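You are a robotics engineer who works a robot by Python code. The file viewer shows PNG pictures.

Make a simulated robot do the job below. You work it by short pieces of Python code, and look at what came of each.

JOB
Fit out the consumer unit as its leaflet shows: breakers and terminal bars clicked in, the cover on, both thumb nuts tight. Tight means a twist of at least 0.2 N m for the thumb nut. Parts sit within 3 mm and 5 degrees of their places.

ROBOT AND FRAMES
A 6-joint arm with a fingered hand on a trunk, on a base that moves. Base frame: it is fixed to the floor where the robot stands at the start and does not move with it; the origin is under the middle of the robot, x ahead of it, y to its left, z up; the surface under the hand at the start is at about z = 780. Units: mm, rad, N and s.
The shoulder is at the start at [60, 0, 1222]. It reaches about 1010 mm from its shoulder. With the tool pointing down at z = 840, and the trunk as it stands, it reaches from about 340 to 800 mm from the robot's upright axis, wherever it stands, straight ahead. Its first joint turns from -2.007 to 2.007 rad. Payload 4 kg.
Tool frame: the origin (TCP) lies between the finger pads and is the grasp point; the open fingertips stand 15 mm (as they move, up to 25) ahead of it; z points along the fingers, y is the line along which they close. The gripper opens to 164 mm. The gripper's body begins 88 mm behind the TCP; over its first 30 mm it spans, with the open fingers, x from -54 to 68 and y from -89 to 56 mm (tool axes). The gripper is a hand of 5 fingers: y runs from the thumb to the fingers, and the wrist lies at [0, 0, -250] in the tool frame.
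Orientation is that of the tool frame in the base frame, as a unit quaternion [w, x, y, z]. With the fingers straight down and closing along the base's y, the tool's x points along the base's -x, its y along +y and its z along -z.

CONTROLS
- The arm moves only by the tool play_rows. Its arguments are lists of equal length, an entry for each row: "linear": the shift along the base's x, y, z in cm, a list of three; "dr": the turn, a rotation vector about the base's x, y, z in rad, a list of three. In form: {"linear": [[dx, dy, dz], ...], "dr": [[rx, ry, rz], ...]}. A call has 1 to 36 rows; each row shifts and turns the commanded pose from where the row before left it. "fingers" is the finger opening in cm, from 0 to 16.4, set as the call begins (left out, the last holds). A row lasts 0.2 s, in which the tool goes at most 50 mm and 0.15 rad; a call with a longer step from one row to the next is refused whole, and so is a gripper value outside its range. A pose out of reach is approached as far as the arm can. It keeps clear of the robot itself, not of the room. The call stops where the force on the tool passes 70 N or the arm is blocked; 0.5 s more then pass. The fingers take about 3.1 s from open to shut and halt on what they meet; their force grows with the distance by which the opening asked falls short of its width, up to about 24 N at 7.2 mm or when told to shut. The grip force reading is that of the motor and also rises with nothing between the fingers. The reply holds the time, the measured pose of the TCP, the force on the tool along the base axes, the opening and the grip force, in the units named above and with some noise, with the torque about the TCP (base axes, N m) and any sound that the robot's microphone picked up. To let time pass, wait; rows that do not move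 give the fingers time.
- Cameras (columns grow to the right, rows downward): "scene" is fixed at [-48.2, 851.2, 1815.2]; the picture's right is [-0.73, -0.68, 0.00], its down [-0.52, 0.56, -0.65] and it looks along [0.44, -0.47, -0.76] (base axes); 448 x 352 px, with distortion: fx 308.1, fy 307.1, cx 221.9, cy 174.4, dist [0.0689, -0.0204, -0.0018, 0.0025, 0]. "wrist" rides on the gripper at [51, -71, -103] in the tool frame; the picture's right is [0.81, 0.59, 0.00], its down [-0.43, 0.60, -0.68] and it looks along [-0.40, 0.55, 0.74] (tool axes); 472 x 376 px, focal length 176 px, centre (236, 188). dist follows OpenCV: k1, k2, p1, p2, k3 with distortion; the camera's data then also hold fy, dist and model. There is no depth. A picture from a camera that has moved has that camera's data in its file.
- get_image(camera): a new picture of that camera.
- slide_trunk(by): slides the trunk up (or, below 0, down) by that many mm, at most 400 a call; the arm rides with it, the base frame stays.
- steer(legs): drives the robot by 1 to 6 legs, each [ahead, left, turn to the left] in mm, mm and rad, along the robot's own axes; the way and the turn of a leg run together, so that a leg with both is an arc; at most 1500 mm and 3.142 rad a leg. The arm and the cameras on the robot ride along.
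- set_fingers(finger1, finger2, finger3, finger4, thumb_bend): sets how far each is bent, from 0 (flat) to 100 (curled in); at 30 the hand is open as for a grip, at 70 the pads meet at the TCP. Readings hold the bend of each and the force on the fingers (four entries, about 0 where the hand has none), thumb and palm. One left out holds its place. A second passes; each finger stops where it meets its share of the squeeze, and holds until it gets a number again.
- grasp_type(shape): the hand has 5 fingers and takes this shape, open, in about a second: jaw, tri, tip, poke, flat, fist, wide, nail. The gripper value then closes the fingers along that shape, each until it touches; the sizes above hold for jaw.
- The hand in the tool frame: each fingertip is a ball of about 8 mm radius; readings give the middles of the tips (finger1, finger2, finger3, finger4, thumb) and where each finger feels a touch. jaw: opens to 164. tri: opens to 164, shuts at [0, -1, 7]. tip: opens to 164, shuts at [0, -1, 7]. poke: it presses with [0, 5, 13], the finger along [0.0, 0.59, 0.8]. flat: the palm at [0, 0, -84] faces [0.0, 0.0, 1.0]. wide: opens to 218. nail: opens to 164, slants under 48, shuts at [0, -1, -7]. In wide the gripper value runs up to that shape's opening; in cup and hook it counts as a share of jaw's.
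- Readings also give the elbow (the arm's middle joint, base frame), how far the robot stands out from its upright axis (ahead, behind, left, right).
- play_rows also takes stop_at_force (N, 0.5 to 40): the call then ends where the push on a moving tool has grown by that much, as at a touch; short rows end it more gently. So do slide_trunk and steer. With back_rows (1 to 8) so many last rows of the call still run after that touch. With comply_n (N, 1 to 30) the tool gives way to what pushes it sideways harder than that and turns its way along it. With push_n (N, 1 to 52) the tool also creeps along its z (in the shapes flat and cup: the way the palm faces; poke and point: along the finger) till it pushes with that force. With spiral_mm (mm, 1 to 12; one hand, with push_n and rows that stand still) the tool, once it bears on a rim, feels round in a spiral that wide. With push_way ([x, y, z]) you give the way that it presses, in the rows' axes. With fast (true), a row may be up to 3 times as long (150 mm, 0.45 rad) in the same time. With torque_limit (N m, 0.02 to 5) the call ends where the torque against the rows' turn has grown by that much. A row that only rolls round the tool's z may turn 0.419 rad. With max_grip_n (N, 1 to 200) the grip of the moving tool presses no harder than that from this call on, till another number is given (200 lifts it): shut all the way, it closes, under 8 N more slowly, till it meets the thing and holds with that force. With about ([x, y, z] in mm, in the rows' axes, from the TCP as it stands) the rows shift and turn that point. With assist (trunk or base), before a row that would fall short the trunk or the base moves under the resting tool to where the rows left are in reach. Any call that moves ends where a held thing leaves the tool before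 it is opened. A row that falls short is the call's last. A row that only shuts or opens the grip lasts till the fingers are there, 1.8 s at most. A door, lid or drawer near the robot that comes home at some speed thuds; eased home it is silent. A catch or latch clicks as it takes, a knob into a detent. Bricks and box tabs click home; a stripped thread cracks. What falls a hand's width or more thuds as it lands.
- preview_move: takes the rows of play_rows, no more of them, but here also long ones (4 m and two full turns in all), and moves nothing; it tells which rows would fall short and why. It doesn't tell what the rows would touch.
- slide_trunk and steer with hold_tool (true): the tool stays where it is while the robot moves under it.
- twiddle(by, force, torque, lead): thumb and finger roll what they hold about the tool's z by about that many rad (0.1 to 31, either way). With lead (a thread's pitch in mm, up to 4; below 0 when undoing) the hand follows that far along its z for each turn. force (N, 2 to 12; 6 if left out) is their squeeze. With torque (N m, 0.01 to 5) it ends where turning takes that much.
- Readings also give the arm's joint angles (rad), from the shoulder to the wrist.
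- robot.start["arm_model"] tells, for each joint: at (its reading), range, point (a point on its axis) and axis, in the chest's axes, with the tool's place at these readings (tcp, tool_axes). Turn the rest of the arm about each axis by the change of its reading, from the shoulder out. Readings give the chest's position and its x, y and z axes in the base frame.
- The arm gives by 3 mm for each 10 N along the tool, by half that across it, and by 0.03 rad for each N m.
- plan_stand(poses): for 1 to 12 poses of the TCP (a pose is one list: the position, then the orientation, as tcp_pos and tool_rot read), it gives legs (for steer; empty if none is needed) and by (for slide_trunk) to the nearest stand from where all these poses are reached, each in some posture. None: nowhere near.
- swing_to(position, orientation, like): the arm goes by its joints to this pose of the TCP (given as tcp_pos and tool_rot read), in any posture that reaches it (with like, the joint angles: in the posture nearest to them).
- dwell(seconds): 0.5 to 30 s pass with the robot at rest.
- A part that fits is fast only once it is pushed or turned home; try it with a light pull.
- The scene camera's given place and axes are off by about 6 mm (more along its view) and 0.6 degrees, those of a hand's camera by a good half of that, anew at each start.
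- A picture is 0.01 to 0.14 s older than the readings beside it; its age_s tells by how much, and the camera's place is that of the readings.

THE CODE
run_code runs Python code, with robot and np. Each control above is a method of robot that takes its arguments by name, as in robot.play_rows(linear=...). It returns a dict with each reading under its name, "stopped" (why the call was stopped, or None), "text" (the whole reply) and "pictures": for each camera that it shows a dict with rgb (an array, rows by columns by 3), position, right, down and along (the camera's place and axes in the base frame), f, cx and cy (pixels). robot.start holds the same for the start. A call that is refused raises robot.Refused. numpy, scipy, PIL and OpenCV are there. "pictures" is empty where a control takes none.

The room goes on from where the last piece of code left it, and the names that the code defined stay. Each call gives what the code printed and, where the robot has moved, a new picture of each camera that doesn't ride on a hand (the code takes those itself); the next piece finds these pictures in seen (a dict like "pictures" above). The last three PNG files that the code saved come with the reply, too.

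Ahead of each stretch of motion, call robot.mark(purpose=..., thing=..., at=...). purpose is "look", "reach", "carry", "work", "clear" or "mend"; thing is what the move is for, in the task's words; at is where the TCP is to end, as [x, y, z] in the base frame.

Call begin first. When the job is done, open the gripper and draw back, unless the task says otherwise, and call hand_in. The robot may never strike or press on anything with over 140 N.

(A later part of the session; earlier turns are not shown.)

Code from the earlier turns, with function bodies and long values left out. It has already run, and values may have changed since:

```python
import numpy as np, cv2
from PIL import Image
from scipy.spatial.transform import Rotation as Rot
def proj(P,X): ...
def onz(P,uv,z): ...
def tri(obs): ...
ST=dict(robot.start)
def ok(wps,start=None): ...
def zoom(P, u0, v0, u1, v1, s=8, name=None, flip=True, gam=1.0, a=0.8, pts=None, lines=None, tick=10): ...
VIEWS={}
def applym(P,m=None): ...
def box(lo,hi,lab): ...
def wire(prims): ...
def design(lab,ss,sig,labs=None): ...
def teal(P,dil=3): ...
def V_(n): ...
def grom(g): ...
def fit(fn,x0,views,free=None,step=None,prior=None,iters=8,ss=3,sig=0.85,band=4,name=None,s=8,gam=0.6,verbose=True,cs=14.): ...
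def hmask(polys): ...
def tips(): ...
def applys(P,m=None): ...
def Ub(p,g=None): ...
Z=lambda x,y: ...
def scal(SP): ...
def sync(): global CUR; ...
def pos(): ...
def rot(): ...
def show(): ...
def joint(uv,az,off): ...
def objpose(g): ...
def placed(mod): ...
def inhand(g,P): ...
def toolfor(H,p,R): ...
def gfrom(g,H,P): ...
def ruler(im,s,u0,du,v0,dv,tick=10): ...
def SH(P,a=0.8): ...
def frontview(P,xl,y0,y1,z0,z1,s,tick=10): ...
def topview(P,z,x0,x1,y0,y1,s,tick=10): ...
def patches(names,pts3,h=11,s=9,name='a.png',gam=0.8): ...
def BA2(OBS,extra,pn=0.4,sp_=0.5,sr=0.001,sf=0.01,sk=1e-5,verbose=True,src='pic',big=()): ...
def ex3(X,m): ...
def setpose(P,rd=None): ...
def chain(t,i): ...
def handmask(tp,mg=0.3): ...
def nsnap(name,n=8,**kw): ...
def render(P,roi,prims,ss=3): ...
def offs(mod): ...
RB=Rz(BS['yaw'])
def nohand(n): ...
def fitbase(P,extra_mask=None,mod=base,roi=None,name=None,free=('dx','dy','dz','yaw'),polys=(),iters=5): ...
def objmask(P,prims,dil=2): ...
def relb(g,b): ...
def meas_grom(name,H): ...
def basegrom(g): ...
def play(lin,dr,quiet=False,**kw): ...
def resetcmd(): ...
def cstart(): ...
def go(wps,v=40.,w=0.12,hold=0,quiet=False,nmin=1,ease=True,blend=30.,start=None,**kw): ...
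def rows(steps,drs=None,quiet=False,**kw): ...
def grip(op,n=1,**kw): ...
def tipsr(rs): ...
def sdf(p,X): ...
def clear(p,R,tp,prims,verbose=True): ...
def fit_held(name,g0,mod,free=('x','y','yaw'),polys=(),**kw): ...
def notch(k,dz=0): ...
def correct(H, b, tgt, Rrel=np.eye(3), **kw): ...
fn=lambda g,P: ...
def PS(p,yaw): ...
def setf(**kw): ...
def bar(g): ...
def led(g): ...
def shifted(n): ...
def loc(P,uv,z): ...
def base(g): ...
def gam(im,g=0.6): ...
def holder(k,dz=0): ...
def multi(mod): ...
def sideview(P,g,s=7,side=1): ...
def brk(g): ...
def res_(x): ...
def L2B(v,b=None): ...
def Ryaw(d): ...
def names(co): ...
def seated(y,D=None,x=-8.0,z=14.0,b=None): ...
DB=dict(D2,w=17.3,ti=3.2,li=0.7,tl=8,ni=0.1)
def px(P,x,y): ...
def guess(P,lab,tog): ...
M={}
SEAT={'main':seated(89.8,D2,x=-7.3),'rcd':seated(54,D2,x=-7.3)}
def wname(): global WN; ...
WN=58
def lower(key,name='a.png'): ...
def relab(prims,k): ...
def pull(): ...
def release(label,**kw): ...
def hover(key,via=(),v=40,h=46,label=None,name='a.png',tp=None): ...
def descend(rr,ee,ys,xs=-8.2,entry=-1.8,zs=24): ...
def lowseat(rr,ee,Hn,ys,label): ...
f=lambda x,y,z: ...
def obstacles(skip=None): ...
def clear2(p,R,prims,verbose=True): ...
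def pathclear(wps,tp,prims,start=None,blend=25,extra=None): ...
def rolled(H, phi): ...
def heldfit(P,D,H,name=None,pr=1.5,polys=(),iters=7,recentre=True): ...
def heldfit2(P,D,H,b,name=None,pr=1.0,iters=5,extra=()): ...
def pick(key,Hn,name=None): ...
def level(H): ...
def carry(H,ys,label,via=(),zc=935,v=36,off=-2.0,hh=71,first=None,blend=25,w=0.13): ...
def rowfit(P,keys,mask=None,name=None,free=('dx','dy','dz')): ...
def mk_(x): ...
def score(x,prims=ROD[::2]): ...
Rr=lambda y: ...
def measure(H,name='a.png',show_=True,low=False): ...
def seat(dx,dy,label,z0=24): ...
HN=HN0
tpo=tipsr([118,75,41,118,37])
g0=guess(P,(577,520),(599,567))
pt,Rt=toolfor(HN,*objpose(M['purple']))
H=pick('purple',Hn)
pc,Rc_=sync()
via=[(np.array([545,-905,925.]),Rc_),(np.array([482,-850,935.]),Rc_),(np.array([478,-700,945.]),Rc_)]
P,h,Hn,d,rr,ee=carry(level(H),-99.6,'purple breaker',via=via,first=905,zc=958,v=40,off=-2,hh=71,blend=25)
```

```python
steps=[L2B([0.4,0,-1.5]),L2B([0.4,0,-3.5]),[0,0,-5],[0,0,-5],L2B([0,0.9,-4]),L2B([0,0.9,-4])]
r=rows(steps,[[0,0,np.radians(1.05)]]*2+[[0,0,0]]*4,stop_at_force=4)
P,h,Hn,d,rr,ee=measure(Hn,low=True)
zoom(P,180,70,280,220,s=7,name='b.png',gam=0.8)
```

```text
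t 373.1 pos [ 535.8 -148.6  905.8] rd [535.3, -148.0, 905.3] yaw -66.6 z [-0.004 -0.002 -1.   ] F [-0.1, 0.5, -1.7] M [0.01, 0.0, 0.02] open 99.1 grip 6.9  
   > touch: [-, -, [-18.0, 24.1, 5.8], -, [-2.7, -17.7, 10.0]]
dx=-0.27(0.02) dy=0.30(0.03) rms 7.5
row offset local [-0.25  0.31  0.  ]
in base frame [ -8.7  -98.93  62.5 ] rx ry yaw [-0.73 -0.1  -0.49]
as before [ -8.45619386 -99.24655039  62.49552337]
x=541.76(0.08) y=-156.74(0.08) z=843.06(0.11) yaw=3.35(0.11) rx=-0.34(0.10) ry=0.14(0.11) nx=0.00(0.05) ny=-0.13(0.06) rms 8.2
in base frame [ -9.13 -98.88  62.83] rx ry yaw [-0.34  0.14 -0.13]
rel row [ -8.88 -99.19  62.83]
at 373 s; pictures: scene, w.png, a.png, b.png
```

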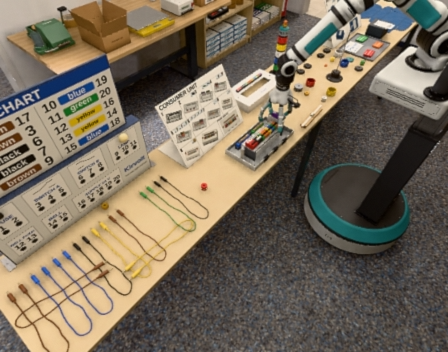

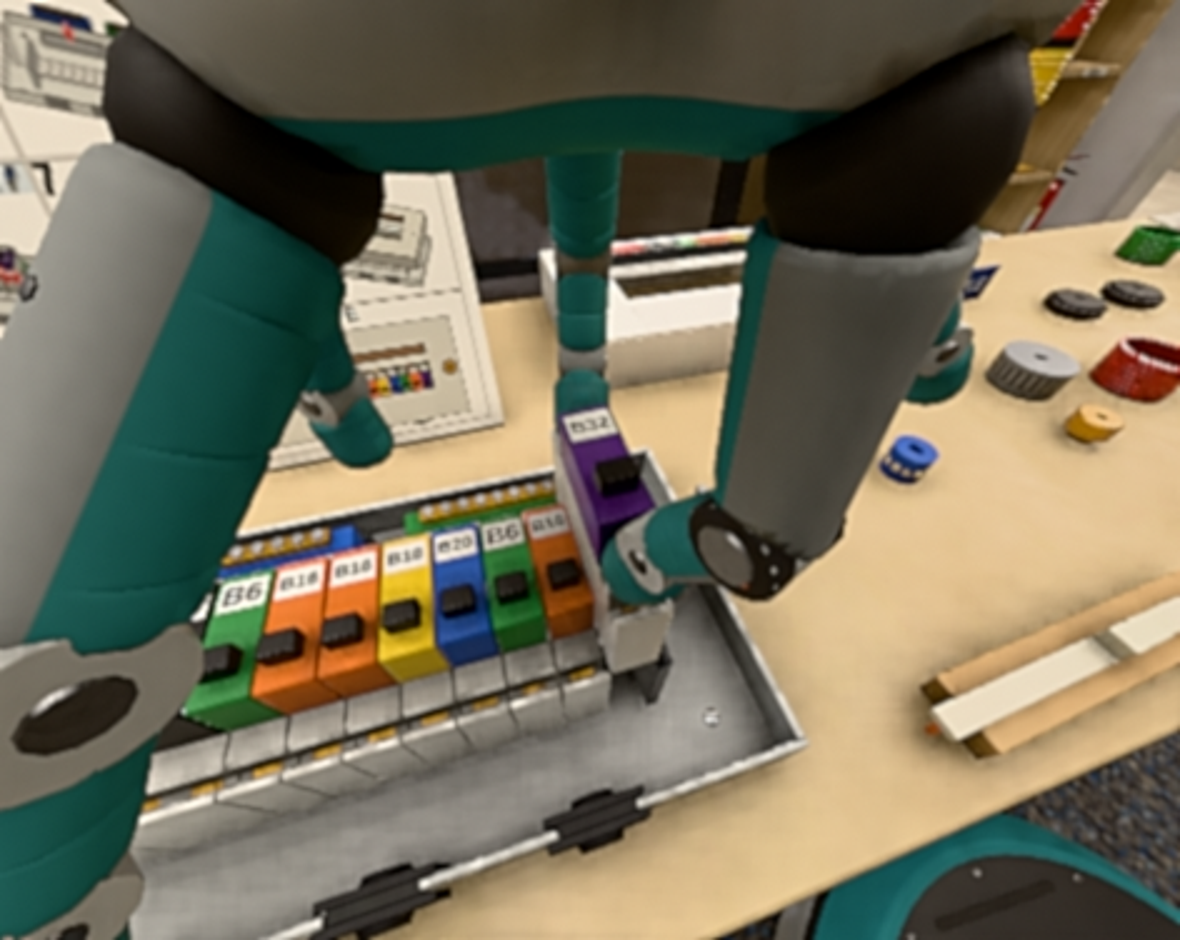

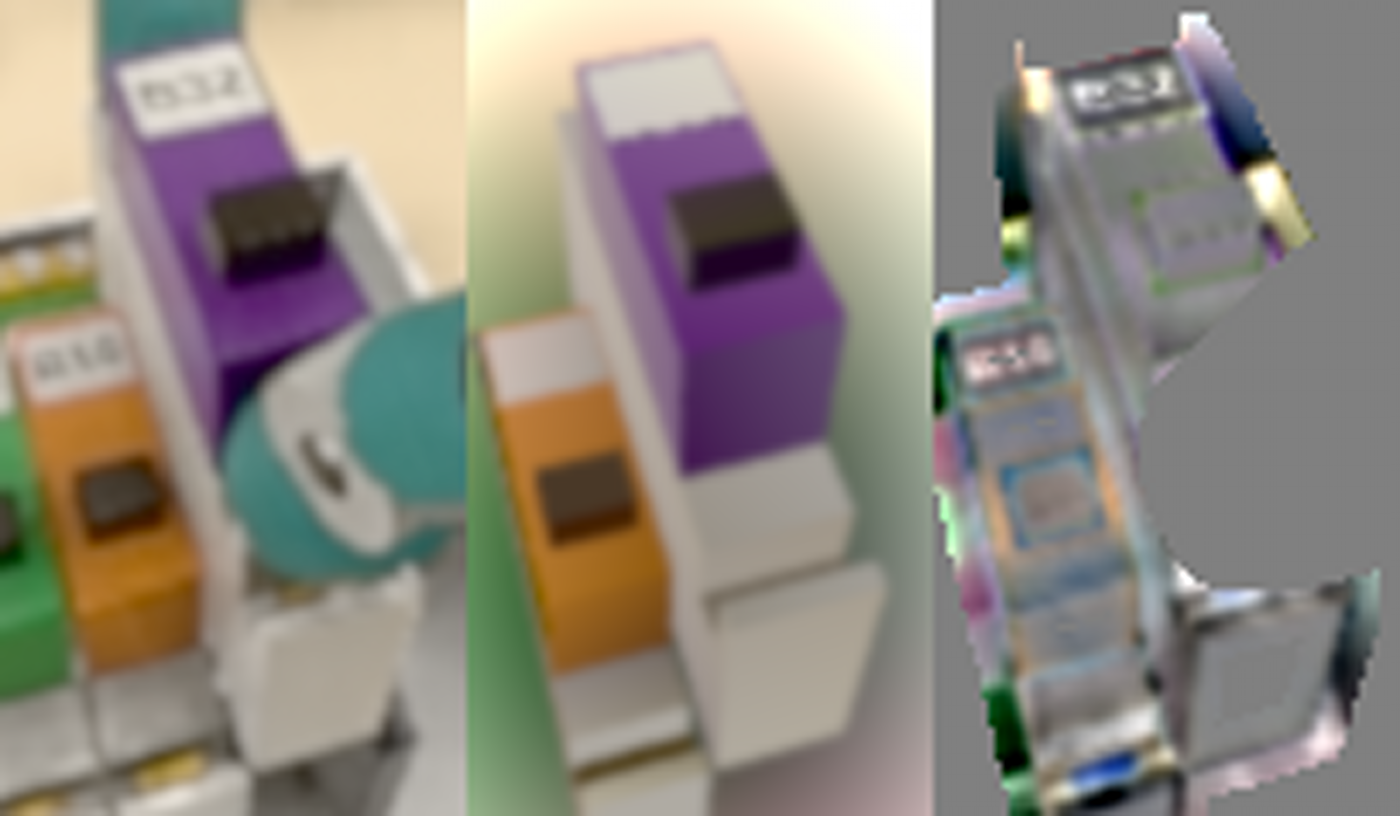

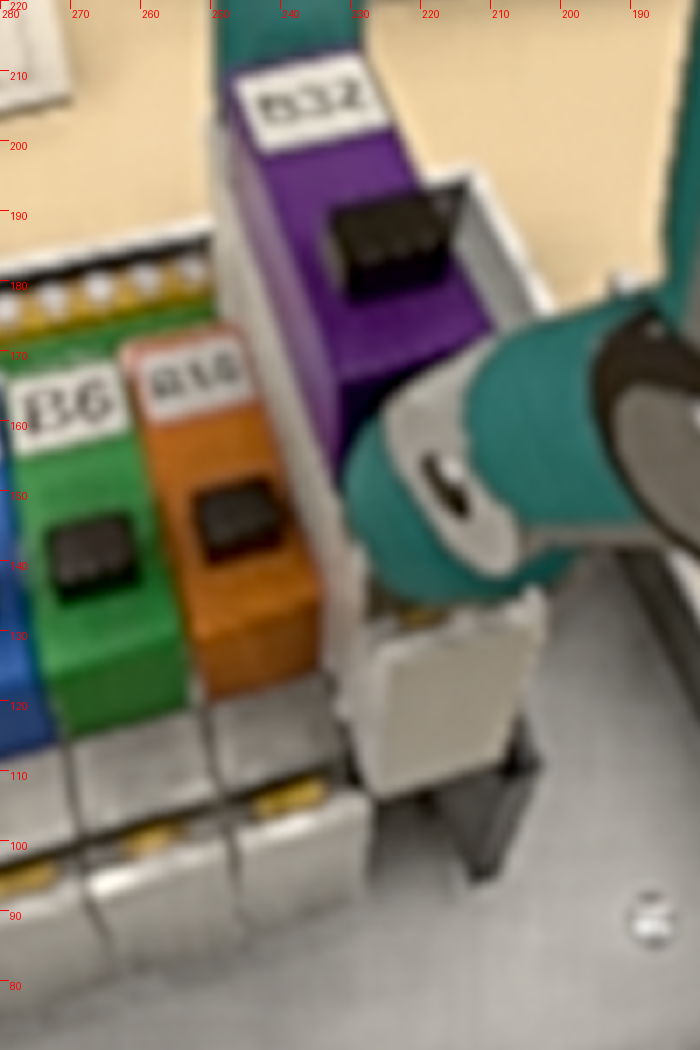

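```python
r=rows([L2B([0.3,-0.1,-2.5])]+[[0,0,-2.5]]*4+[[0,0,-4.3]]*6,stop_at_force=4)
P,h,Hn,d,rr,ee=measure(Hn,low=True,show_=False)
```

```text
t 375.7 pos [ 537.1 -148.7  867.5] rd [537.7, -148.1, 868.2] yaw -66.6 z [-0.003 -0.003 -1.   ] F [-0.2, -1.7, -1.5] M [0.02, 0.0, -0.01] open 99.1 grip 7.4  
   > touch: [-, -, [-17.5, 23.1, 5.8], -, [-2.3, -17.7, 10.7]]
dx=1.31(0.02) dy=0.76(0.03) rms 8.0
row offset local [1.35 0.68 0.  ]
in base frame [ -7.75 -99.06  24.59] rx ry yaw [-0.36  0.09 -0.21]
as before [ -9.10446565 -99.73872762  24.58555867]
x=543.45(0.11) y=-157.50(0.10) z=805.01(0.11) yaw=2.97(0.13) rx=-0.86(0.12) ry=-0.25(0.11) nx=1.11(0.04) ny=-0.14(0.05) rms 8.0
in base frame [ -7.49 -99.74  24.79] rx ry yaw [-0.86 -0.25 -0.51]
rel row [  -8.84 -100.42   24.79]
at 376 s; pictures: scene, a.png
```

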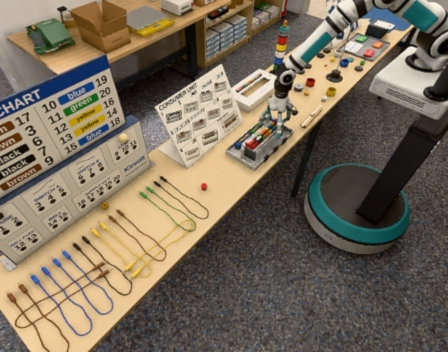

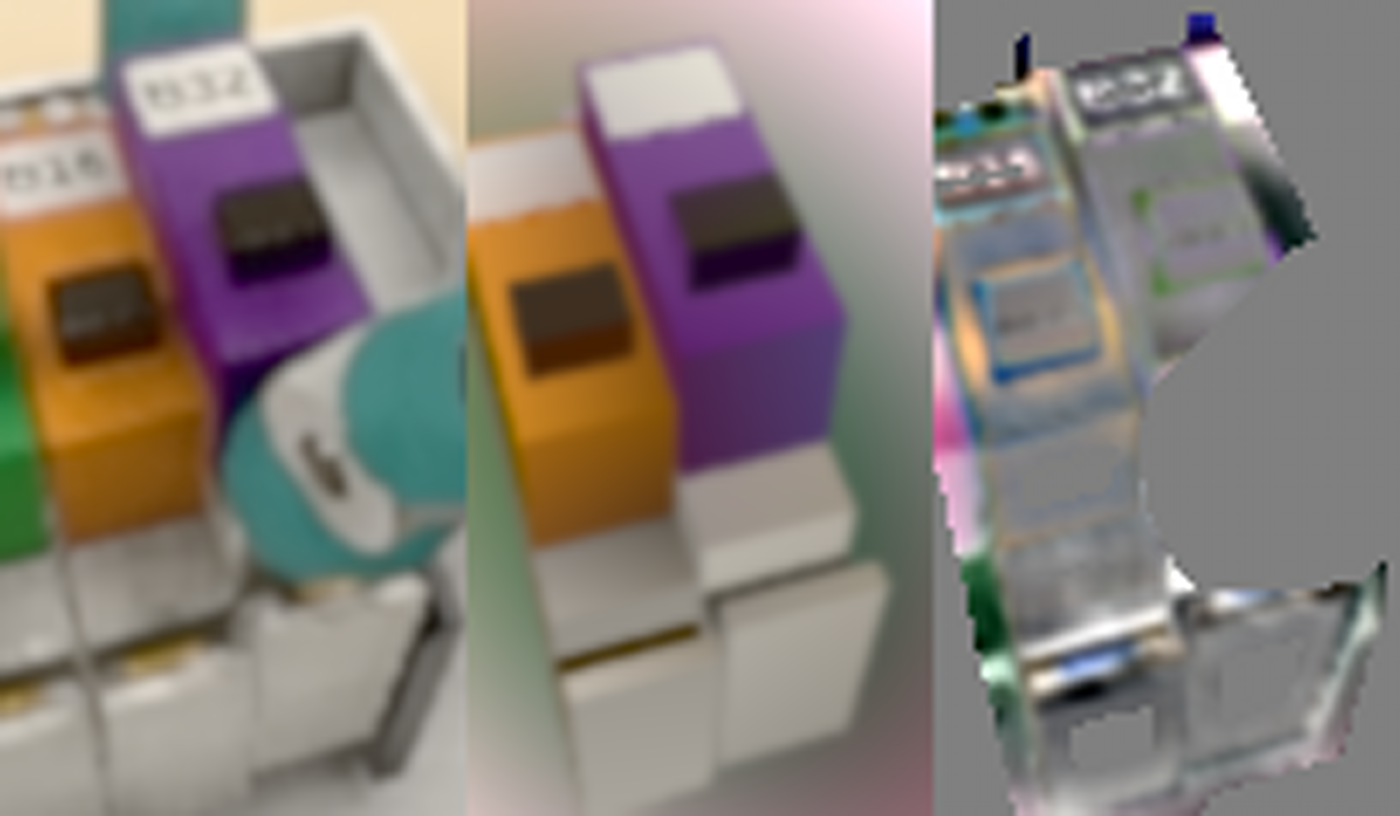

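```python
sn=seat(0.5,-0.2,'purple breaker',24.8);print(sn)
if sn: print(pull())
```

```text
t 377.8 pos [ 537.1 -149.2  857.7] rd [537.0, -148.6, 857.5] yaw -66.6 z [-0.004 -0.003 -1.   ] F [-1.2, -2.5, -0.4] M [-0.01, 0.1, -0.01] open 99.1 grip 6.5 STOP stopped in row 8: the force on the tool changed by as much as was asked; the commanded pose now lies on the row's line, as far along as the tool got
   > touch: [-, -, [-18.7, 24.2, 5.8], -, [-2.7, -17.7, 9.9]]
   > heard: snap
   > stopped in row 8: the force on the tool changed by as much as was asked; the commanded pose now lies on the row's line, as far along as the tool got
True
t 379.2 pos [ 536.9 -149.4  861. ] rd [536.7, -149.4, 860.5] yaw -66.6 z [-0.004  0.001 -1.   ] F [-0.4, -0.5, -6.5] M [0.08, 0.08, -0.02] open 99.1 grip 5.5  
   > mean force: [0.15, -0.41, -7.2]
   > touch: [-, -, [-18.4, 24.4, 6.6], -, [-1.9, -17.9, 9.8]]
pull -7.2
True
at 379 s; pictures: scene
```

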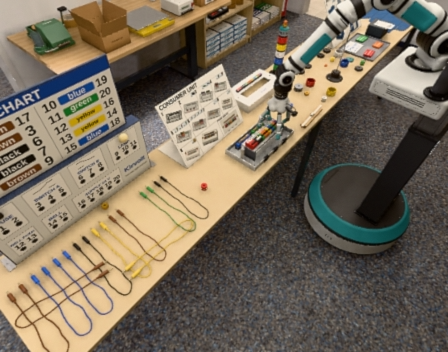

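```python
SEAT['purple']=seated(-99.6,DB,x=-7.2)
print(WN)
c0=np.array([470,-390,800.])
for n in VIEWS:
    Pn=V_(n)
    if n[0]=='W' and 'pt' in Pn:
        try: q=proj(applym(Pn) if 'right' not in Pn else Pn,np.array([c0+[0,100,0],c0,c0-[0,100,0]]))
        except Exception as e_: continue
        if ((q[:,0]>0)&(q[:,0]<472)&(q[:,1]>0)&(q[:,1]<376)).any() and (c0-Pn['position'])@Pn['along']>0: print(n,Pn['pt'].round(0),q.round(0).tolist())
zoom(V_('W82'),10,20,185,150,s=7,name='a.png',gam=1.1)
zoom(V_('W%d'%(WN-1)),0,60,115,160,s=10,name='b.png',gam=1.1)
zoom(V_('W66'),30,0,270,115,s=5.5,name='c.png',gam=1.1)
```

```text
104
W0 [ 489. -175. 1111.] [[204.0, 10.0], [153.0, -76.0], [70.0, -215.0]]
W1 [ 488. -174. 1112.] [[204.0, 10.0], [153.0, -76.0], [70.0, -215.0]]
W4 [490.  45. 930.] [[81.0, 201.0], [55.0, 218.0], [34.0, 232.0]]
W5 [444. 143. 865.] [[57.0, 257.0], [34.0, 268.0], [15.0, 278.0]]
W6 [449. 141. 804.] [[21.0, 288.0], [-2.0, 298.0], [-21.0, 305.0]]
W10 [460.  13. 836.] [[72.0, 250.0], [42.0, 265.0], [19.0, 276.0]]
W11 [461.  13. 828.] [[67.0, 254.0], [37.0, 269.0], [14.0, 281.0]]
W12 [459.  12. 828.] [[69.0, 255.0], [39.0, 269.0], [15.0, 281.0]]
W13 [461.  12. 805.] [[56.0, 271.0], [26.0, 285.0], [2.0, 295.0]]
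W14 [532. 254. 838.] [[21.0, 279.0], [12.0, 290.0], [4.0, 298.0]]
W15 [531. 251. 801.] [[5.0, 301.0], [-3.0, 310.0], [-9.0, 317.0]]
W16 [531. 251. 801.] [[5.0, 301.0], [-3.0, 310.0], [-9.0, 317.0]]
W17 [461. -63. 832.] [[95.0, 236.0], [57.0, 254.0], [28.0, 268.0]]
W18 [463. -61. 831.] [[85.0, 238.0], [44.0, 258.0], [12.0, 273.0]]
W19 [463. -62. 828.] [[84.0, 241.0], [42.0, 260.0], [10.0, 275.0]]
W20 [464. -63. 804.] [[72.0, 258.0], [29.0, 276.0], [-4.0, 291.0]]
W21 [529. 312. 924.] [[31.0, 248.0], [20.0, 259.0], [11.0, 268.0]]
W22 [574. 690. 915.] [[50.0, 298.0], [48.0, 304.0], [46.0, 309.0]]
W23 [610. 791. 881.] [[61.0, 316.0], [60.0, 320.0], [60.0, 324.0]]
W24 [607. 792. 801.] [[20.0, 339.0], [20.0, 342.0], [21.0, 345.0]]
W25 [607. 792. 803.] [[20.0, 339.0], [20.0, 342.0], [20.0, 345.0]]
W26 [ 467. -137.  840.] [[133.0, 213.0], [89.0, 237.0], [57.0, 255.0]]
W27 [ 465. -138.  808.] [[118.0, 237.0], [67.0, 261.0], [30.0, 279.0]]
W41 [469. 832. 890.] [[434.0, 311.0], [438.0, 315.0], [442.0, 319.0]]
W42 [468. 832. 844.] [[444.0, 327.0], [448.0, 330.0], [452.0, 334.0]]
W43 [468. 832. 844.] [[444.0, 327.0], [448.0, 330.0], [452.0, 334.0]]
W44 [468. 833. 846.] [[445.0, 327.0], [449.0, 331.0], [453.0, 334.0]]
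W45 [469. 832. 884.] [[436.0, 314.0], [440.0, 319.0], [444.0, 322.0]]
W54 [533.   3. 931.] [[12.0, 126.0], [-40.0, 143.0], [-85.0, 159.0]]
W57 [551.  15. 950.] [[5.0, 109.0], [-45.0, 126.0], [-90.0, 142.0]]
W58 [ 549. -285.  949.] [[214.0, 37.0], [133.0, 65.0], [64.0, 89.0]]
W62 [530. -27. 929.] [[34.0, 123.0], [-21.0, 140.0], [-68.0, 155.0]]
W66 [ 556. -317.  888.] [[250.0, 16.0], [132.0, 50.0], [34.0, 78.0]]
W67 [ 559. -319.  845.] [[256.0, 4.0], [102.0, 51.0], [-18.0, 88.0]]
W68 [ 559. -320.  846.] [[257.0, 4.0], [104.0, 51.0], [-14.0, 87.0]]
W69 [531. -44. 930.] [[40.0, 117.0], [-17.0, 136.0], [-66.0, 151.0]]
W71 [ 587. -449.  891.] [[449.0, -255.0], [242.0, -80.0], [124.0, 19.0]]
W72 [ 590. -447.  843.] [[600.0, -533.0], [225.0, -134.0], [77.0, 23.0]]
W73 [ 589. -448.  845.] [[595.0, -517.0], [228.0, -130.0], [82.0, 24.0]]
W74 [532. -61. 929.] [[49.0, 113.0], [-8.0, 132.0], [-58.0, 149.0]]
W80 [534. -80. 925.] [[57.0, 109.0], [-4.0, 129.0], [-57.0, 146.0]]
W81 [532. -78. 868.] [[13.0, 132.0], [-57.0, 154.0], [-116.0, 172.0]]
W82 [ 556. -257.  889.] [[168.0, 49.0], [79.0, 92.0], [11.0, 125.0]]
W83 [ 558. -255.  844.] [[141.0, 54.0], [35.0, 110.0], [-40.0, 150.0]]
W84 [ 558. -255.  845.] [[142.0, 55.0], [37.0, 109.0], [-37.0, 149.0]]
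W85 [535. -96. 929.] [[68.0, 102.0], [4.0, 121.0], [-51.0, 138.0]]
W86 [532. -94. 869.] [[25.0, 125.0], [-49.0, 147.0], [-112.0, 165.0]]
W91 [ 539. -132.  941.] [[137.0, 172.0], [117.0, 208.0], [102.0, 235.0]]
W92 [ 536. -131.  870.] [[117.0, 203.0], [95.0, 241.0], [80.0, 268.0]]
W93 [ 863. -764.  890.] [[308.0, 306.0], [327.0, 294.0], [350.0, 277.0]]
W94 [ 861. -764.  846.] [[313.0, 323.0], [334.0, 311.0], [360.0, 296.0]]
W95 [ 861. -764.  847.] [[313.0, 323.0], [333.0, 312.0], [360.0, 297.0]]
W96 [ 538. -151.  934.] [[140.0, 165.0], [118.0, 203.0], [102.0, 232.0]]
W97 [ 539. -149.  869.] [[117.0, 194.0], [94.0, 234.0], [78.0, 263.0]]
W98 [ 540. -149.  866.] [[115.0, 195.0], [92.0, 236.0], [76.0, 265.0]]
W102 [ 537. -151.  929.] [[107.0, 91.0], [41.0, 113.0], [-16.0, 132.0]]
W103 [ 536. -149.  906.] [[93.0, 92.0], [18.0, 113.0], [-47.0, 132.0]]
W104 [ 537. -149.  868.] [[66.0, 102.0], [-20.0, 126.0], [-91.0, 146.0]]
at 379 s; pictures: a.png, b.png, c.png
```

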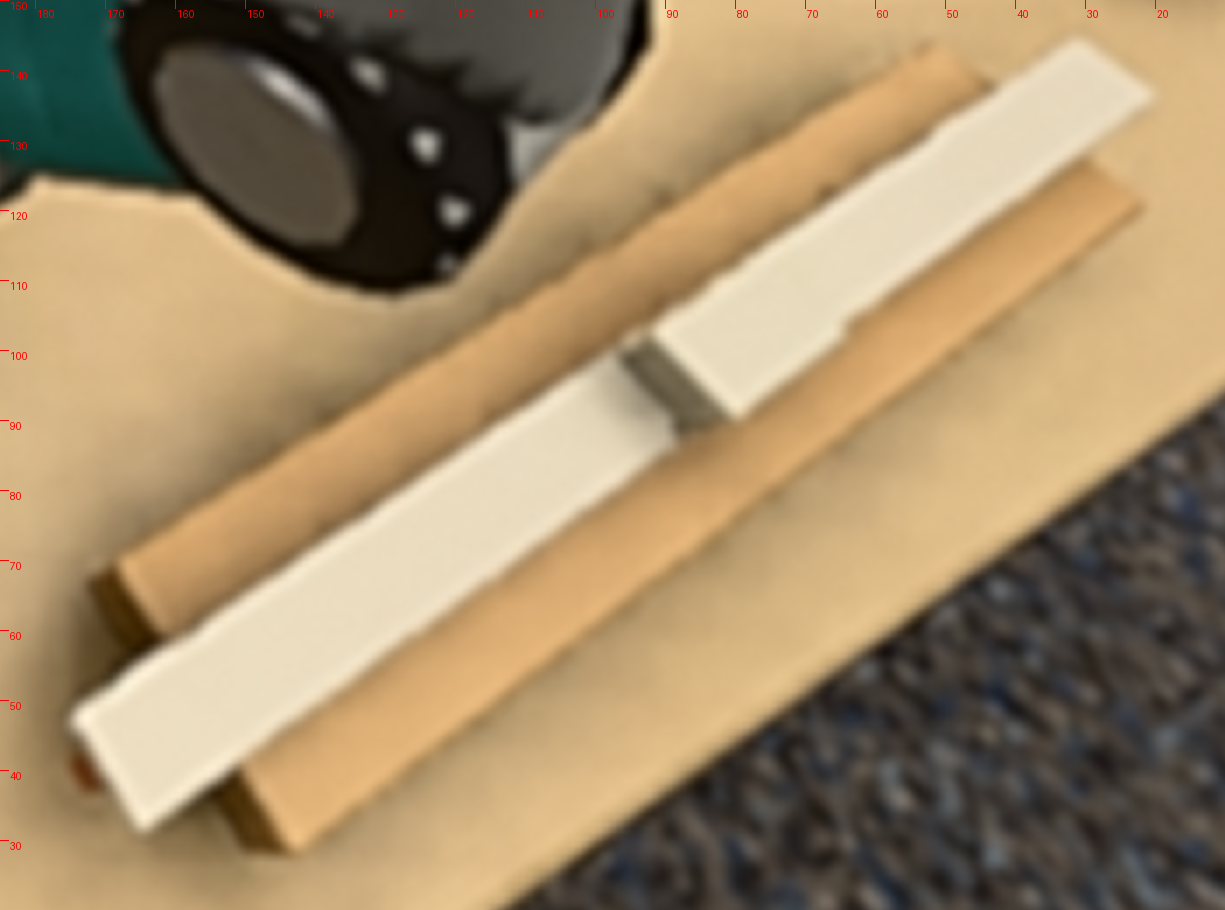

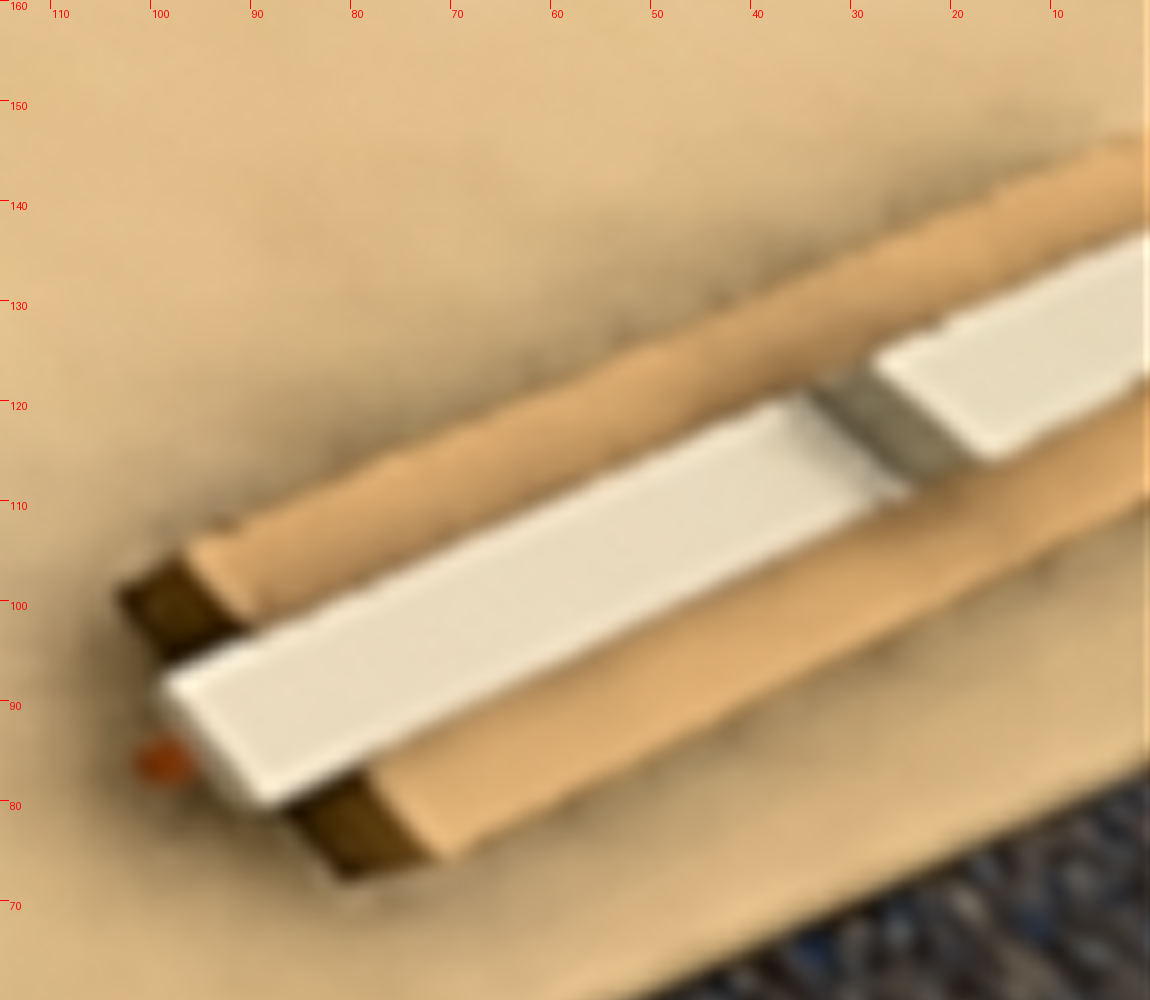

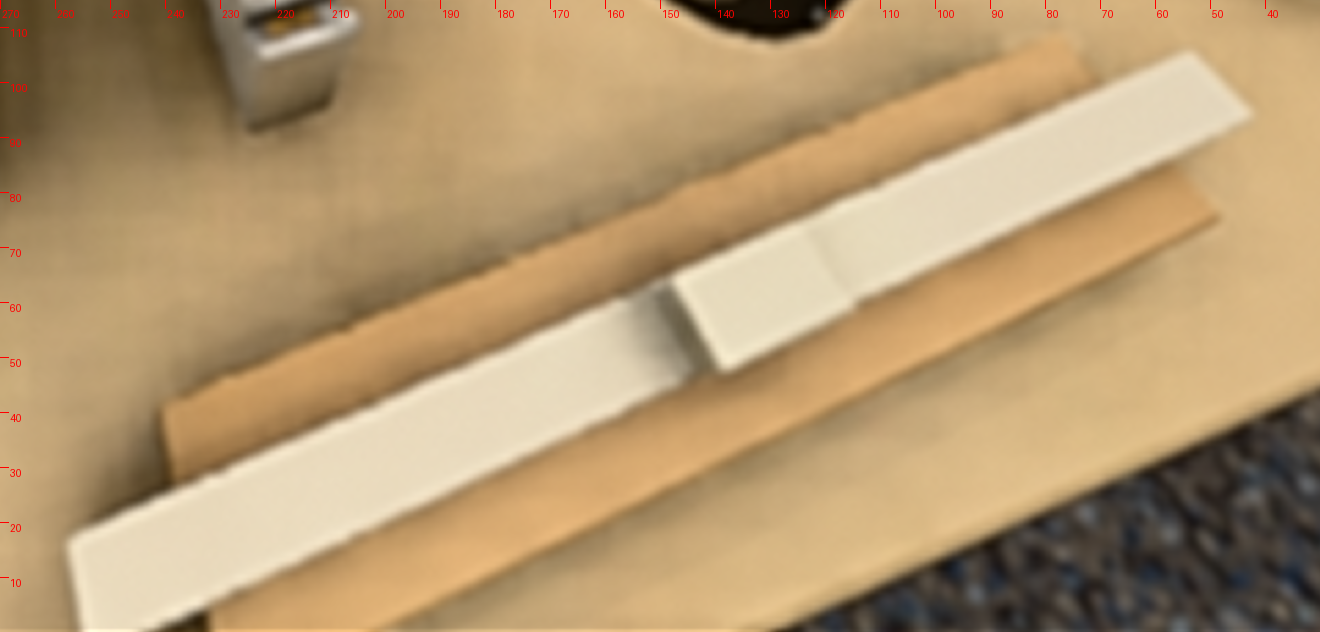

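```python
A_,B_,C_=V_('W82'),V_('W103'),V_('W66')
pts={'LB':[(A_,(175,47.6)),(B_,(98.7,91.7)),(C_,(257.8,16.6))],'LF':[(A_,(164.6,31)),(B_,(88.5,79.2))],'RB':[(A_,(30.7,144.6)),(C_,(53.3,105.9))],'RF':[(A_,(19.7,136.4)),(C_,(42,94.3))],
'HLB':[(A_,(92.1,102.6)),(B_,(27.8,124)),(C_,(148,65))],'HLF':[(A_,(80,90)),(B_,(16,113.7)),(C_,(138.7,47.4))],'railB':[(A_,(168.6,69.3)),(B_,(96.3,105.5)),(C_,(240.9,40.8))],'railF':[(A_,(143.1,28.1)),(B_,(70.5,74))],'railFR':[(A_,(21.7,121)),(C_,(47.8,75.9))],'pin':[(A_,(173,39.5)),(B_,(99,83.8))]}
for k,o in pts.items():
    X_,e_=tri(o);print(k,X_.round(1),np.abs(e_).max())
print(onz(C_,(114,59.9),813),onz(C_,(123.1,73.7),813))
zoom(V_('W26'),40,195,150,270,s=12,name='a.png',gam=1.0)
zoom(V_('W27'),15,220,135,295,s=11,name='b.png',gam=1.0)
zoom(V_('W93'),290,265,365,325,s=14,name='c.png',gam=1.0)
```

```text
LB [ 471.4 -284.5  798.7] 0.5
LF [ 459.2 -286.8  797.9] 0.3
RB [ 493.8 -491.5  802.7] 0.2
RF [ 482.7 -493.7  801.7] 0.3
HLB [ 481.5 -378.1  810.1] 0.7
HLF [ 469.6 -379.1  810.3] 0.7
railB [ 483.  -299.6  795.6] 0.3
railF [ 451.6 -303.2  795.1] 0.6
railFR [ 471.3 -480.7  795. ] 0.2
pin [ 465.5 -285.7  789.1] 0.3
[ 473.21738257 -401.68997386  813.        ] [ 483.09714362 -400.45223505  813.        ]
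at 379 s; pictures: a.png, b.png, c.png
```

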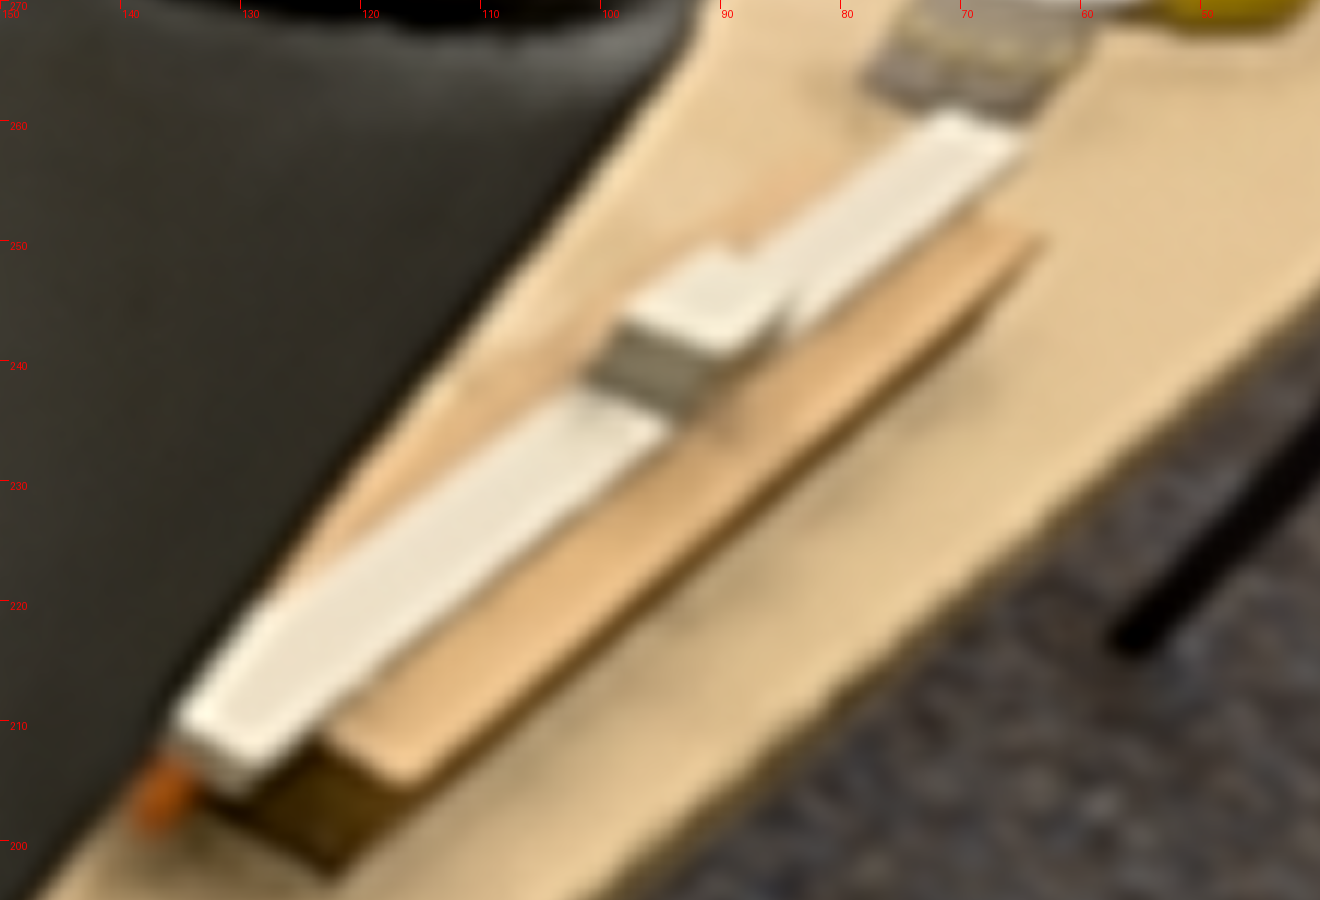

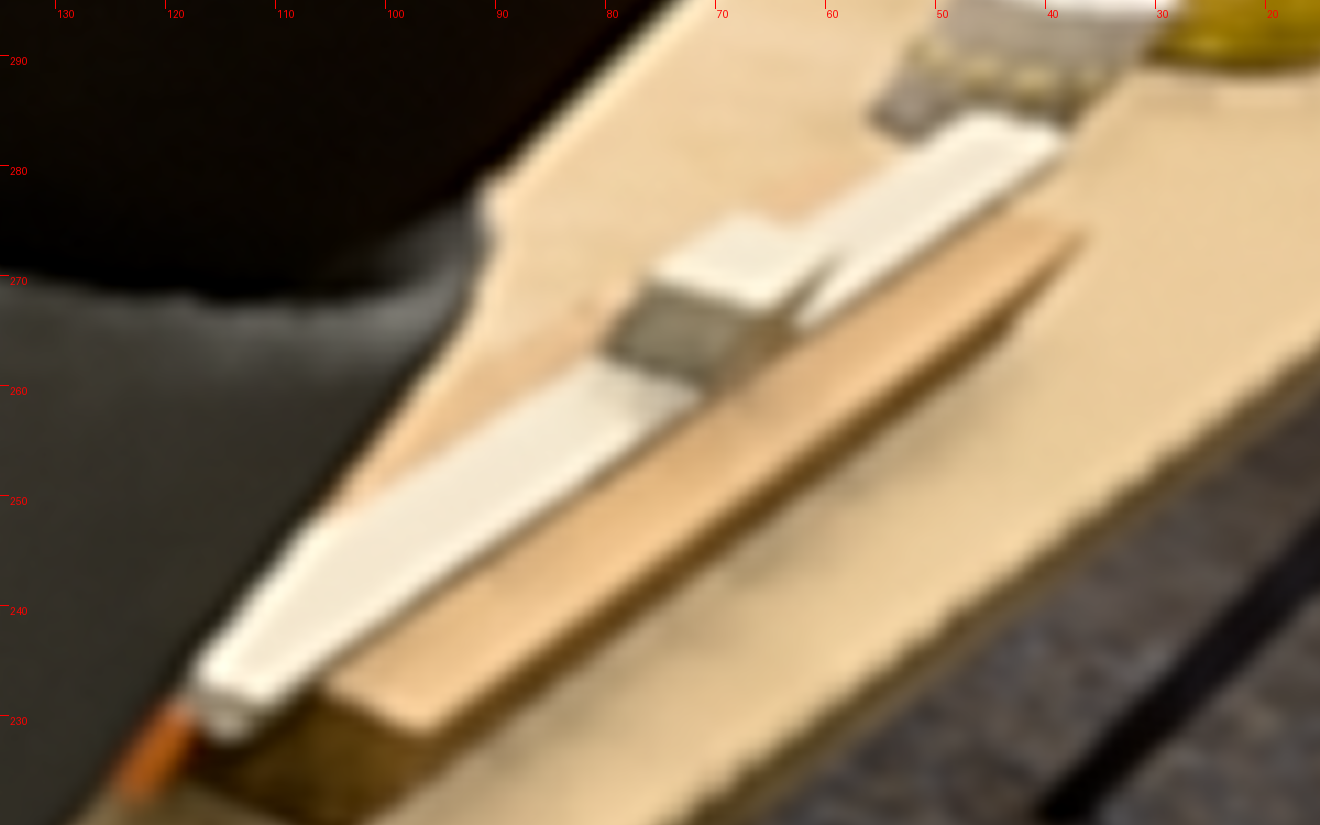

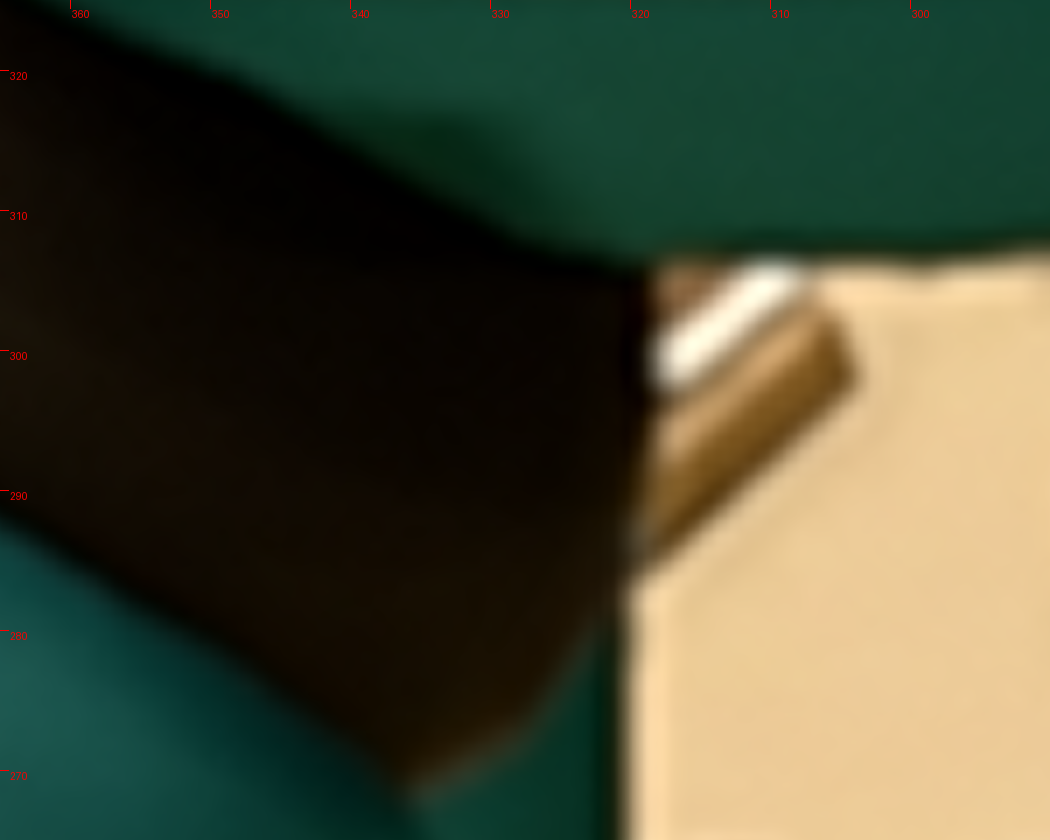

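```python
def bus(g):
    w,L,t=g['w']/2,g['L']/2,g['t']
    return [box([-w,-L,0],[w,L,t],1),box([-g['hw']/2,-g['hl']/2,t],[g['hw']/2,g['hl']/2,t+g['hh']],2),box([g['px']-g['pw']/2,-g['pl']/2,-g['pd']],[g['px']+g['pw']/2,g['pl']/2,0],3)]
def stand(g): return bus(g)+[box([g['si'],-g['sl']/2,-g['sh']],[g['so'],g['sl']/2,0],4),box([-g['so'],-g['sl']/2,-g['sh']],[-g['si'],g['sl']/2,0],5)]
GU=dict(x=476.8,y=-390.5,z=795.2,yaw=6.2,rx=0,ry=0,w=12,L=212,t=4.2,hw=12,hl=25,hh=11,px=0,pw=3,pl=208,pd=12,si=3,so=15.8,sl=180,sh=14.8)
vs=['W82','W103','W66','W27','W26','W83','W58']
for n in vs[1:]: GU.update({'dx'+n:0,'dy'+n:0,'dz'+n:0})
pr={k:(0,0.6) for k in GU if k[:2] in('dx','dy','dz')}
GU=fit(offs(stand),GU,[(V_(n),None) for n in vs],free=['x','y','z','yaw','w','L','t','hw','hl','hh','pw','pl','pd','so','sl','sh']+list(pr),prior=dict(pr,pw=(3,0.5),pl=(208,1)),step={'yaw':0.2},iters=7,ss=2,name='a.png',gam=1)
```

```text
x=477.07(0.02) y=-390.36(0.06) z=795.49(0.10) yaw=6.12(0.01) w=12.05(0.02) L=211.98(0.09) t=4.04(0.08) hw=11.83(0.04) hl=25.29(0.09) hh=11.37(0.06) pw=3.90(0.20) pl=208.88(0.44) pd=12.56(0.51) so=15.32(0.02) sl=179.89(0.09) sh=17.77(0.12) dxW103=-0.55(0.03) dyW103=0.47(0.14) dzW103=-0.07(0.15) dxW66=0.27(0.02) dyW66=-0.07(0.07) dzW66=-0.83(0.12) dxW27=-0.60(0.07) dyW27=0.36(0.16) dzW27=-0.36(0.12) dxW26=-0.02(0.08) dyW26=-0.18(0.21) dzW26=-0.25(0.17) dxW83=0.04(0.02) dyW83=0.08(0.07) dzW83=-0.37(0.10) dxW58=-0.71(0.03) dyW58=0.76(0.08) dzW58=-0.21(0.16) rms 5.2
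at 379 s; pictures: none, as the robot has not moved
```

```python
last=None
for n in VIEWS:
    s_=VIEWS[n].get('st')
    if s_ and int(n[1:])<46:
        t=(s_['shape'] if 'shape' in s_ else '',s_['fingertips'][1],s_['fingertips'][2],s_['fingertips'][4],s_['bend'],s_['finger forces'])
        if t[1:4]!=last: print(n,*t)
        last=t[1:4]
```

```text
W5 tip [15.9, 20.6, 6.3] [-15.6, 21.1, 5.5] [0.2, -30.0, 6.4] [0.0, 61.0, 61.0, 0.0, 59.0] [0.1, 0.0, 0.0, 0.0, 0.1, 0.0]
W6 tip [13.6, 20.0, 7.1] [-13.9, 19.2, 7.2] [-0.6, -23.7, 5.6] [0.0, 62.0, 62.0, 0.0, 62.0] [0.0, 0.0, 0.0, 0.1, 0.1, 0.0]
W9 tip [8.2, 11.6, 5.5] [-7.8, 10.7, 6.1] [-0.2, -15.9, 6.4] [17.0, 68.0, 68.0, 16.0, 65.0] [0.0, 6.6, 6.5, 0.0, 12.1, 0.0]
W13 tip [8.0, 9.5, 6.1] [-8.3, 10.3, 5.9] [-0.4, -15.0, 5.3] [18.0, 68.0, 68.0, 27.0, 65.0] [0.1, 14.5, 11.3, 0.1, 26.9, 0.0]
W14 tip [13.7, 19.4, 6.8] [-13.9, 18.3, 6.5] [0.0, -23.8, 7.2] [8.0, 62.0, 62.0, 0.0, 62.0] [0.1, 0.0, 0.0, 0.1, 0.0, 0.0]
W16 tip [8.4, 13.1, 6.1] [-9.3, 12.1, 5.3] [-0.5, -13.0, 6.2] [14.0, 67.0, 67.0, 13.0, 67.0] [0.0, 11.4, 9.7, 0.1, 19.7, 0.0]
W17 tip [9.3, 12.5, 5.7] [-8.4, 11.7, 6.6] [-0.5, -13.0, 6.2] [17.0, 67.0, 67.0, 27.0, 67.0] [0.0, 11.6, 9.5, 0.0, 20.6, 0.0]
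W18 tip [9.3, 12.5, 5.7] [-8.5, 12.5, 6.8] [-0.5, -13.0, 6.2] [17.0, 67.0, 67.0, 27.0, 67.0] [0.0, 11.6, 9.7, 0.0, 20.8, 0.0]
W19 tip [9.3, 12.5, 5.7] [-8.2, 12.3, 6.5] [-0.5, -13.0, 6.2] [17.0, 67.0, 67.0, 27.0, 67.0] [0.0, 12.4, 9.9, 0.1, 21.8, 0.0]
W20 tip [9.8, 11.6, 6.1] [-9.1, 11.3, 5.4] [0.0, -13.5, 6.0] [17.0, 67.0, 67.0, 27.0, 67.0] [0.0, 10.5, 11.0, 0.0, 22.0, 0.0]
W21 tip [14.0, 17.9, 6.2] [-13.0, 18.2, 6.2] [-0.4, -23.7, 5.9] [0.0, 63.0, 63.0, 0.0, 62.0] [0.0, 0.1, 0.1, 0.1, 0.0, 0.1]
W25 fingers [10.2, 14.8, 7.7] [-10.6, 14.9, 7.6] [-0.3, -11.0, 9.6] [0.0, 65.0, 65.0, 52.0, 70.0] [0.0, 6.4, 5.5, 0.0, 12.0, 0.0]
W28 tip [13.6, 19.4, 6.9] [-14.0, 20.1, 6.7] [0.0, -24.1, 7.3] [0.0, 62.0, 62.0, 0.0, 62.0] [0.0, 0.0, 0.0, 0.0, 0.0, 0.0]
W30 tip [7.4, 11.7, 6.9] [-6.7, 11.6, 7.0] [-0.6, -14.4, 5.1] [15.0, 68.0, 68.0, 13.0, 67.0] [0.0, 7.2, 7.0, 0.1, 12.8, 0.1]
W31 fingers [7.0, 11.3, 6.2] [-6.7, 11.6, 7.0] [-0.6, -14.4, 5.1] [10.0, 68.0, 68.0, 8.0, 67.0] [0.1, 7.4, 7.1, 0.1, 12.7, 0.0]
W32 fingers [7.7, 10.1, 7.6] [-6.9, 9.6, 7.0] [-0.6, -14.4, 5.1] [10.0, 68.0, 68.0, 8.0, 67.0] [0.0, 7.2, 7.1, 0.0, 14.1, 0.1]
W33 fingers [6.6, 10.4, 5.6] [-6.9, 9.6, 7.0] [-0.6, -14.4, 5.1] [10.0, 68.0, 68.0, 8.0, 67.0] [0.0, 8.5, 8.0, 0.0, 17.6, 0.0]
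W34 fingers [7.5, 12.0, 7.3] [-6.6, 11.0, 6.2] [-0.6, -14.4, 5.1] [10.0, 68.0, 68.0, 8.0, 67.0] [0.0, 7.9, 7.5, 0.0, 14.4, 0.0]
W35 fingers [14.3, 19.4, 5.7] [-13.9, 19.8, 6.9] [-0.1, -24.1, 6.8] [24.0, 62.0, 62.0, 0.0, 62.0] [0.0, 0.0, 0.1, 0.0, 0.1, 0.0]
W37 fingers [9.8, 15.2, 7.8] [-9.8, 14.9, 7.2] [1.0, -10.8, 7.2] [26.0, 65.0, 65.0, 0.0, 70.0] [0.0, 2.9, 3.4, 0.0, 7.4, 0.1]
W38 fingers [9.1, 15.8, 8.4] [-9.4, 16.2, 7.5] [0.3, -9.3, 6.8] [26.0, 65.0, 64.0, 0.0, 70.0] [0.0, 6.5, 6.3, 0.1, 13.6, 0.1]
W40 fingers [9.6, 16.7, 6.4] [-9.2, 15.0, 7.8] [0.3, -9.3, 6.8] [26.0, 65.0, 65.0, 0.0, 70.0] [4.0, 6.0, 6.1, 0.0, 15.9, 0.0]
W41 fingers [69.3, 95.7, -11.9] [-22.9, 31.0, 6.6] [0.6, -36.1, 7.4] [6.0, 0.0, 55.0, 9.0, 56.0] [0.1, 0.1, 0.0, 0.1, 0.0, 0.0]
W44 fingers [69.3, 95.7, -11.9] [-19.0, 29.1, 6.9] [-0.1, -23.8, 9.8] [6.0, 0.0, 57.0, 9.0, 65.0] [0.0, 0.0, 6.5, 0.0, 7.7, 0.0]
at 379 s; pictures: none, as the robot has not moved
```

```python
GU={k:v for k,v in GU.items() if k[:2] not in('dx','dy','dz')};GU.update(x=476.9,y=-390.2,z=795.3,sh=14.9,pw=3.4)
xb=np.array([-0.309017,0.951057,0]);yb=np.array([0.951057,0.309017,0])
HB0=(4*xb-7.2*yb+np.array([0,0,21.3]),np.c_[yb,-xb,[0,0,-1.]])
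def turned(H,axis,phi,c_):
    Rtb=H[1].T;ptb=-Rtb@H[0];Q=Rot.from_euler(axis,phi,degrees=True).as_matrix();c_=np.array(c_,float)
    Rtb=Q@Rtb;ptb=c_+Q@(ptb-c_);return (-Rtb.T@ptb,Rtb.T)
HB=turned(HB0,'x',3,[0,0,13.3])
tcl=[np.array(t) for t in tipsr([118,118,24.5,118,15.5])];tcl[4][2]=9.5
print([ (HB[1].T@(t-HB[0])).round(1) for t in (tcl[2],tcl[4])])
pt,Rt=toolfor(HB,*objpose(GU));print(pt);clear(pt,Rt,tipsr([118,118,38.5,118,31]),obstacles()+placed(stand)(GU,None))
pt2,Rt2=toolfor(HB,Ub([-40.9,-0.3,56.6]),RB);print(pt2);clear(pt2,Rt2,tcl,obstacles());clear2(pt2,Rt2,obstacles())
pc,Rc_=sync();print(ok([(pc+[0,0,55],Rc_),(pt+[0,0,70],Rt),(pt,Rt),(pt+[0,0,100],Rt),(pt2+[0,0,40],Rt2),(pt2,Rt2)]))
topview(V_('W96'),56.6,-55,-20,-110,40,9).save('a.png')
topview(V_('W92'),56.6,-55,-20,-75,40,11).save('b.png')
```

```text
[array([ -0.4, -19.4,  13.8]), array([ 2.4, 18.8, 12.8])]
[ 483.67782938 -385.87705639  816.79838052]
f1 83.9(lab4 link0) | f2 80.3(lab4 link0) | f3 1.0(lab1 link0) | f4 81.2(lab2 link1) | th 4.5(lab1 link0)
[511.02952763 -56.26242336 858.31929286]
f1 37.4(lab2 link0) | f2 32.4(lab1 link0) | f3 4.1(lab2 link0) | f4 83.0(lab6 link0) | th 1.3(lab2 link0)
{'cam': (np.float64(82.4), 3), 'palm': (np.float64(35.7), 3), 'wrist': (np.float64(106.4), 3)}
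True
Traceback (most recent call last):
  File "code172", line 13, in <module>
    topview(V_('W96'),56.6,-55,-20,-110,40,9).save('a.png')
    ^^^^^^^^^^^^^^^^^^^^^^^^^^^^^^^^^^^^^^^^^^^^^^
AttributeError: 'numpy.ndarray' object has no attribute 'save'. Did you mean: 'ravel'?
at 379 s; pictures: scene
```

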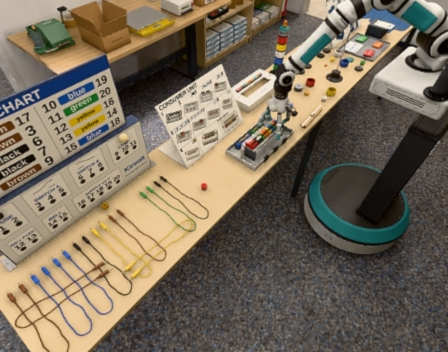

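```python
HB0=(4*xb-6.3*yb+np.array([0,0,21.3]),HB0[1]);HB=turned(HB0,'x',3,[0,0,13.3])
ims=[topview(V_(n),z,-55,-20,y0,y0+125,10) for n,z,y0 in(('W96',56.6,-75),('W92',56.6,-60),('W57',56.6,0),('W102',56.6,-105))]
Image.fromarray(np.vstack([np.array(i) for i in ims]).astype(np.uint8)).save('a.png')
print([V_(n)['position'].round(0) for n in('W96','W92','W57','W102')])
```

```text
[array([ 484.,  -95., 1037.]), array([482., -76., 973.]), array([ 469.,   34., 1048.]), array([ 456., -131., 1027.])]
at 379 s; pictures: a.png
```

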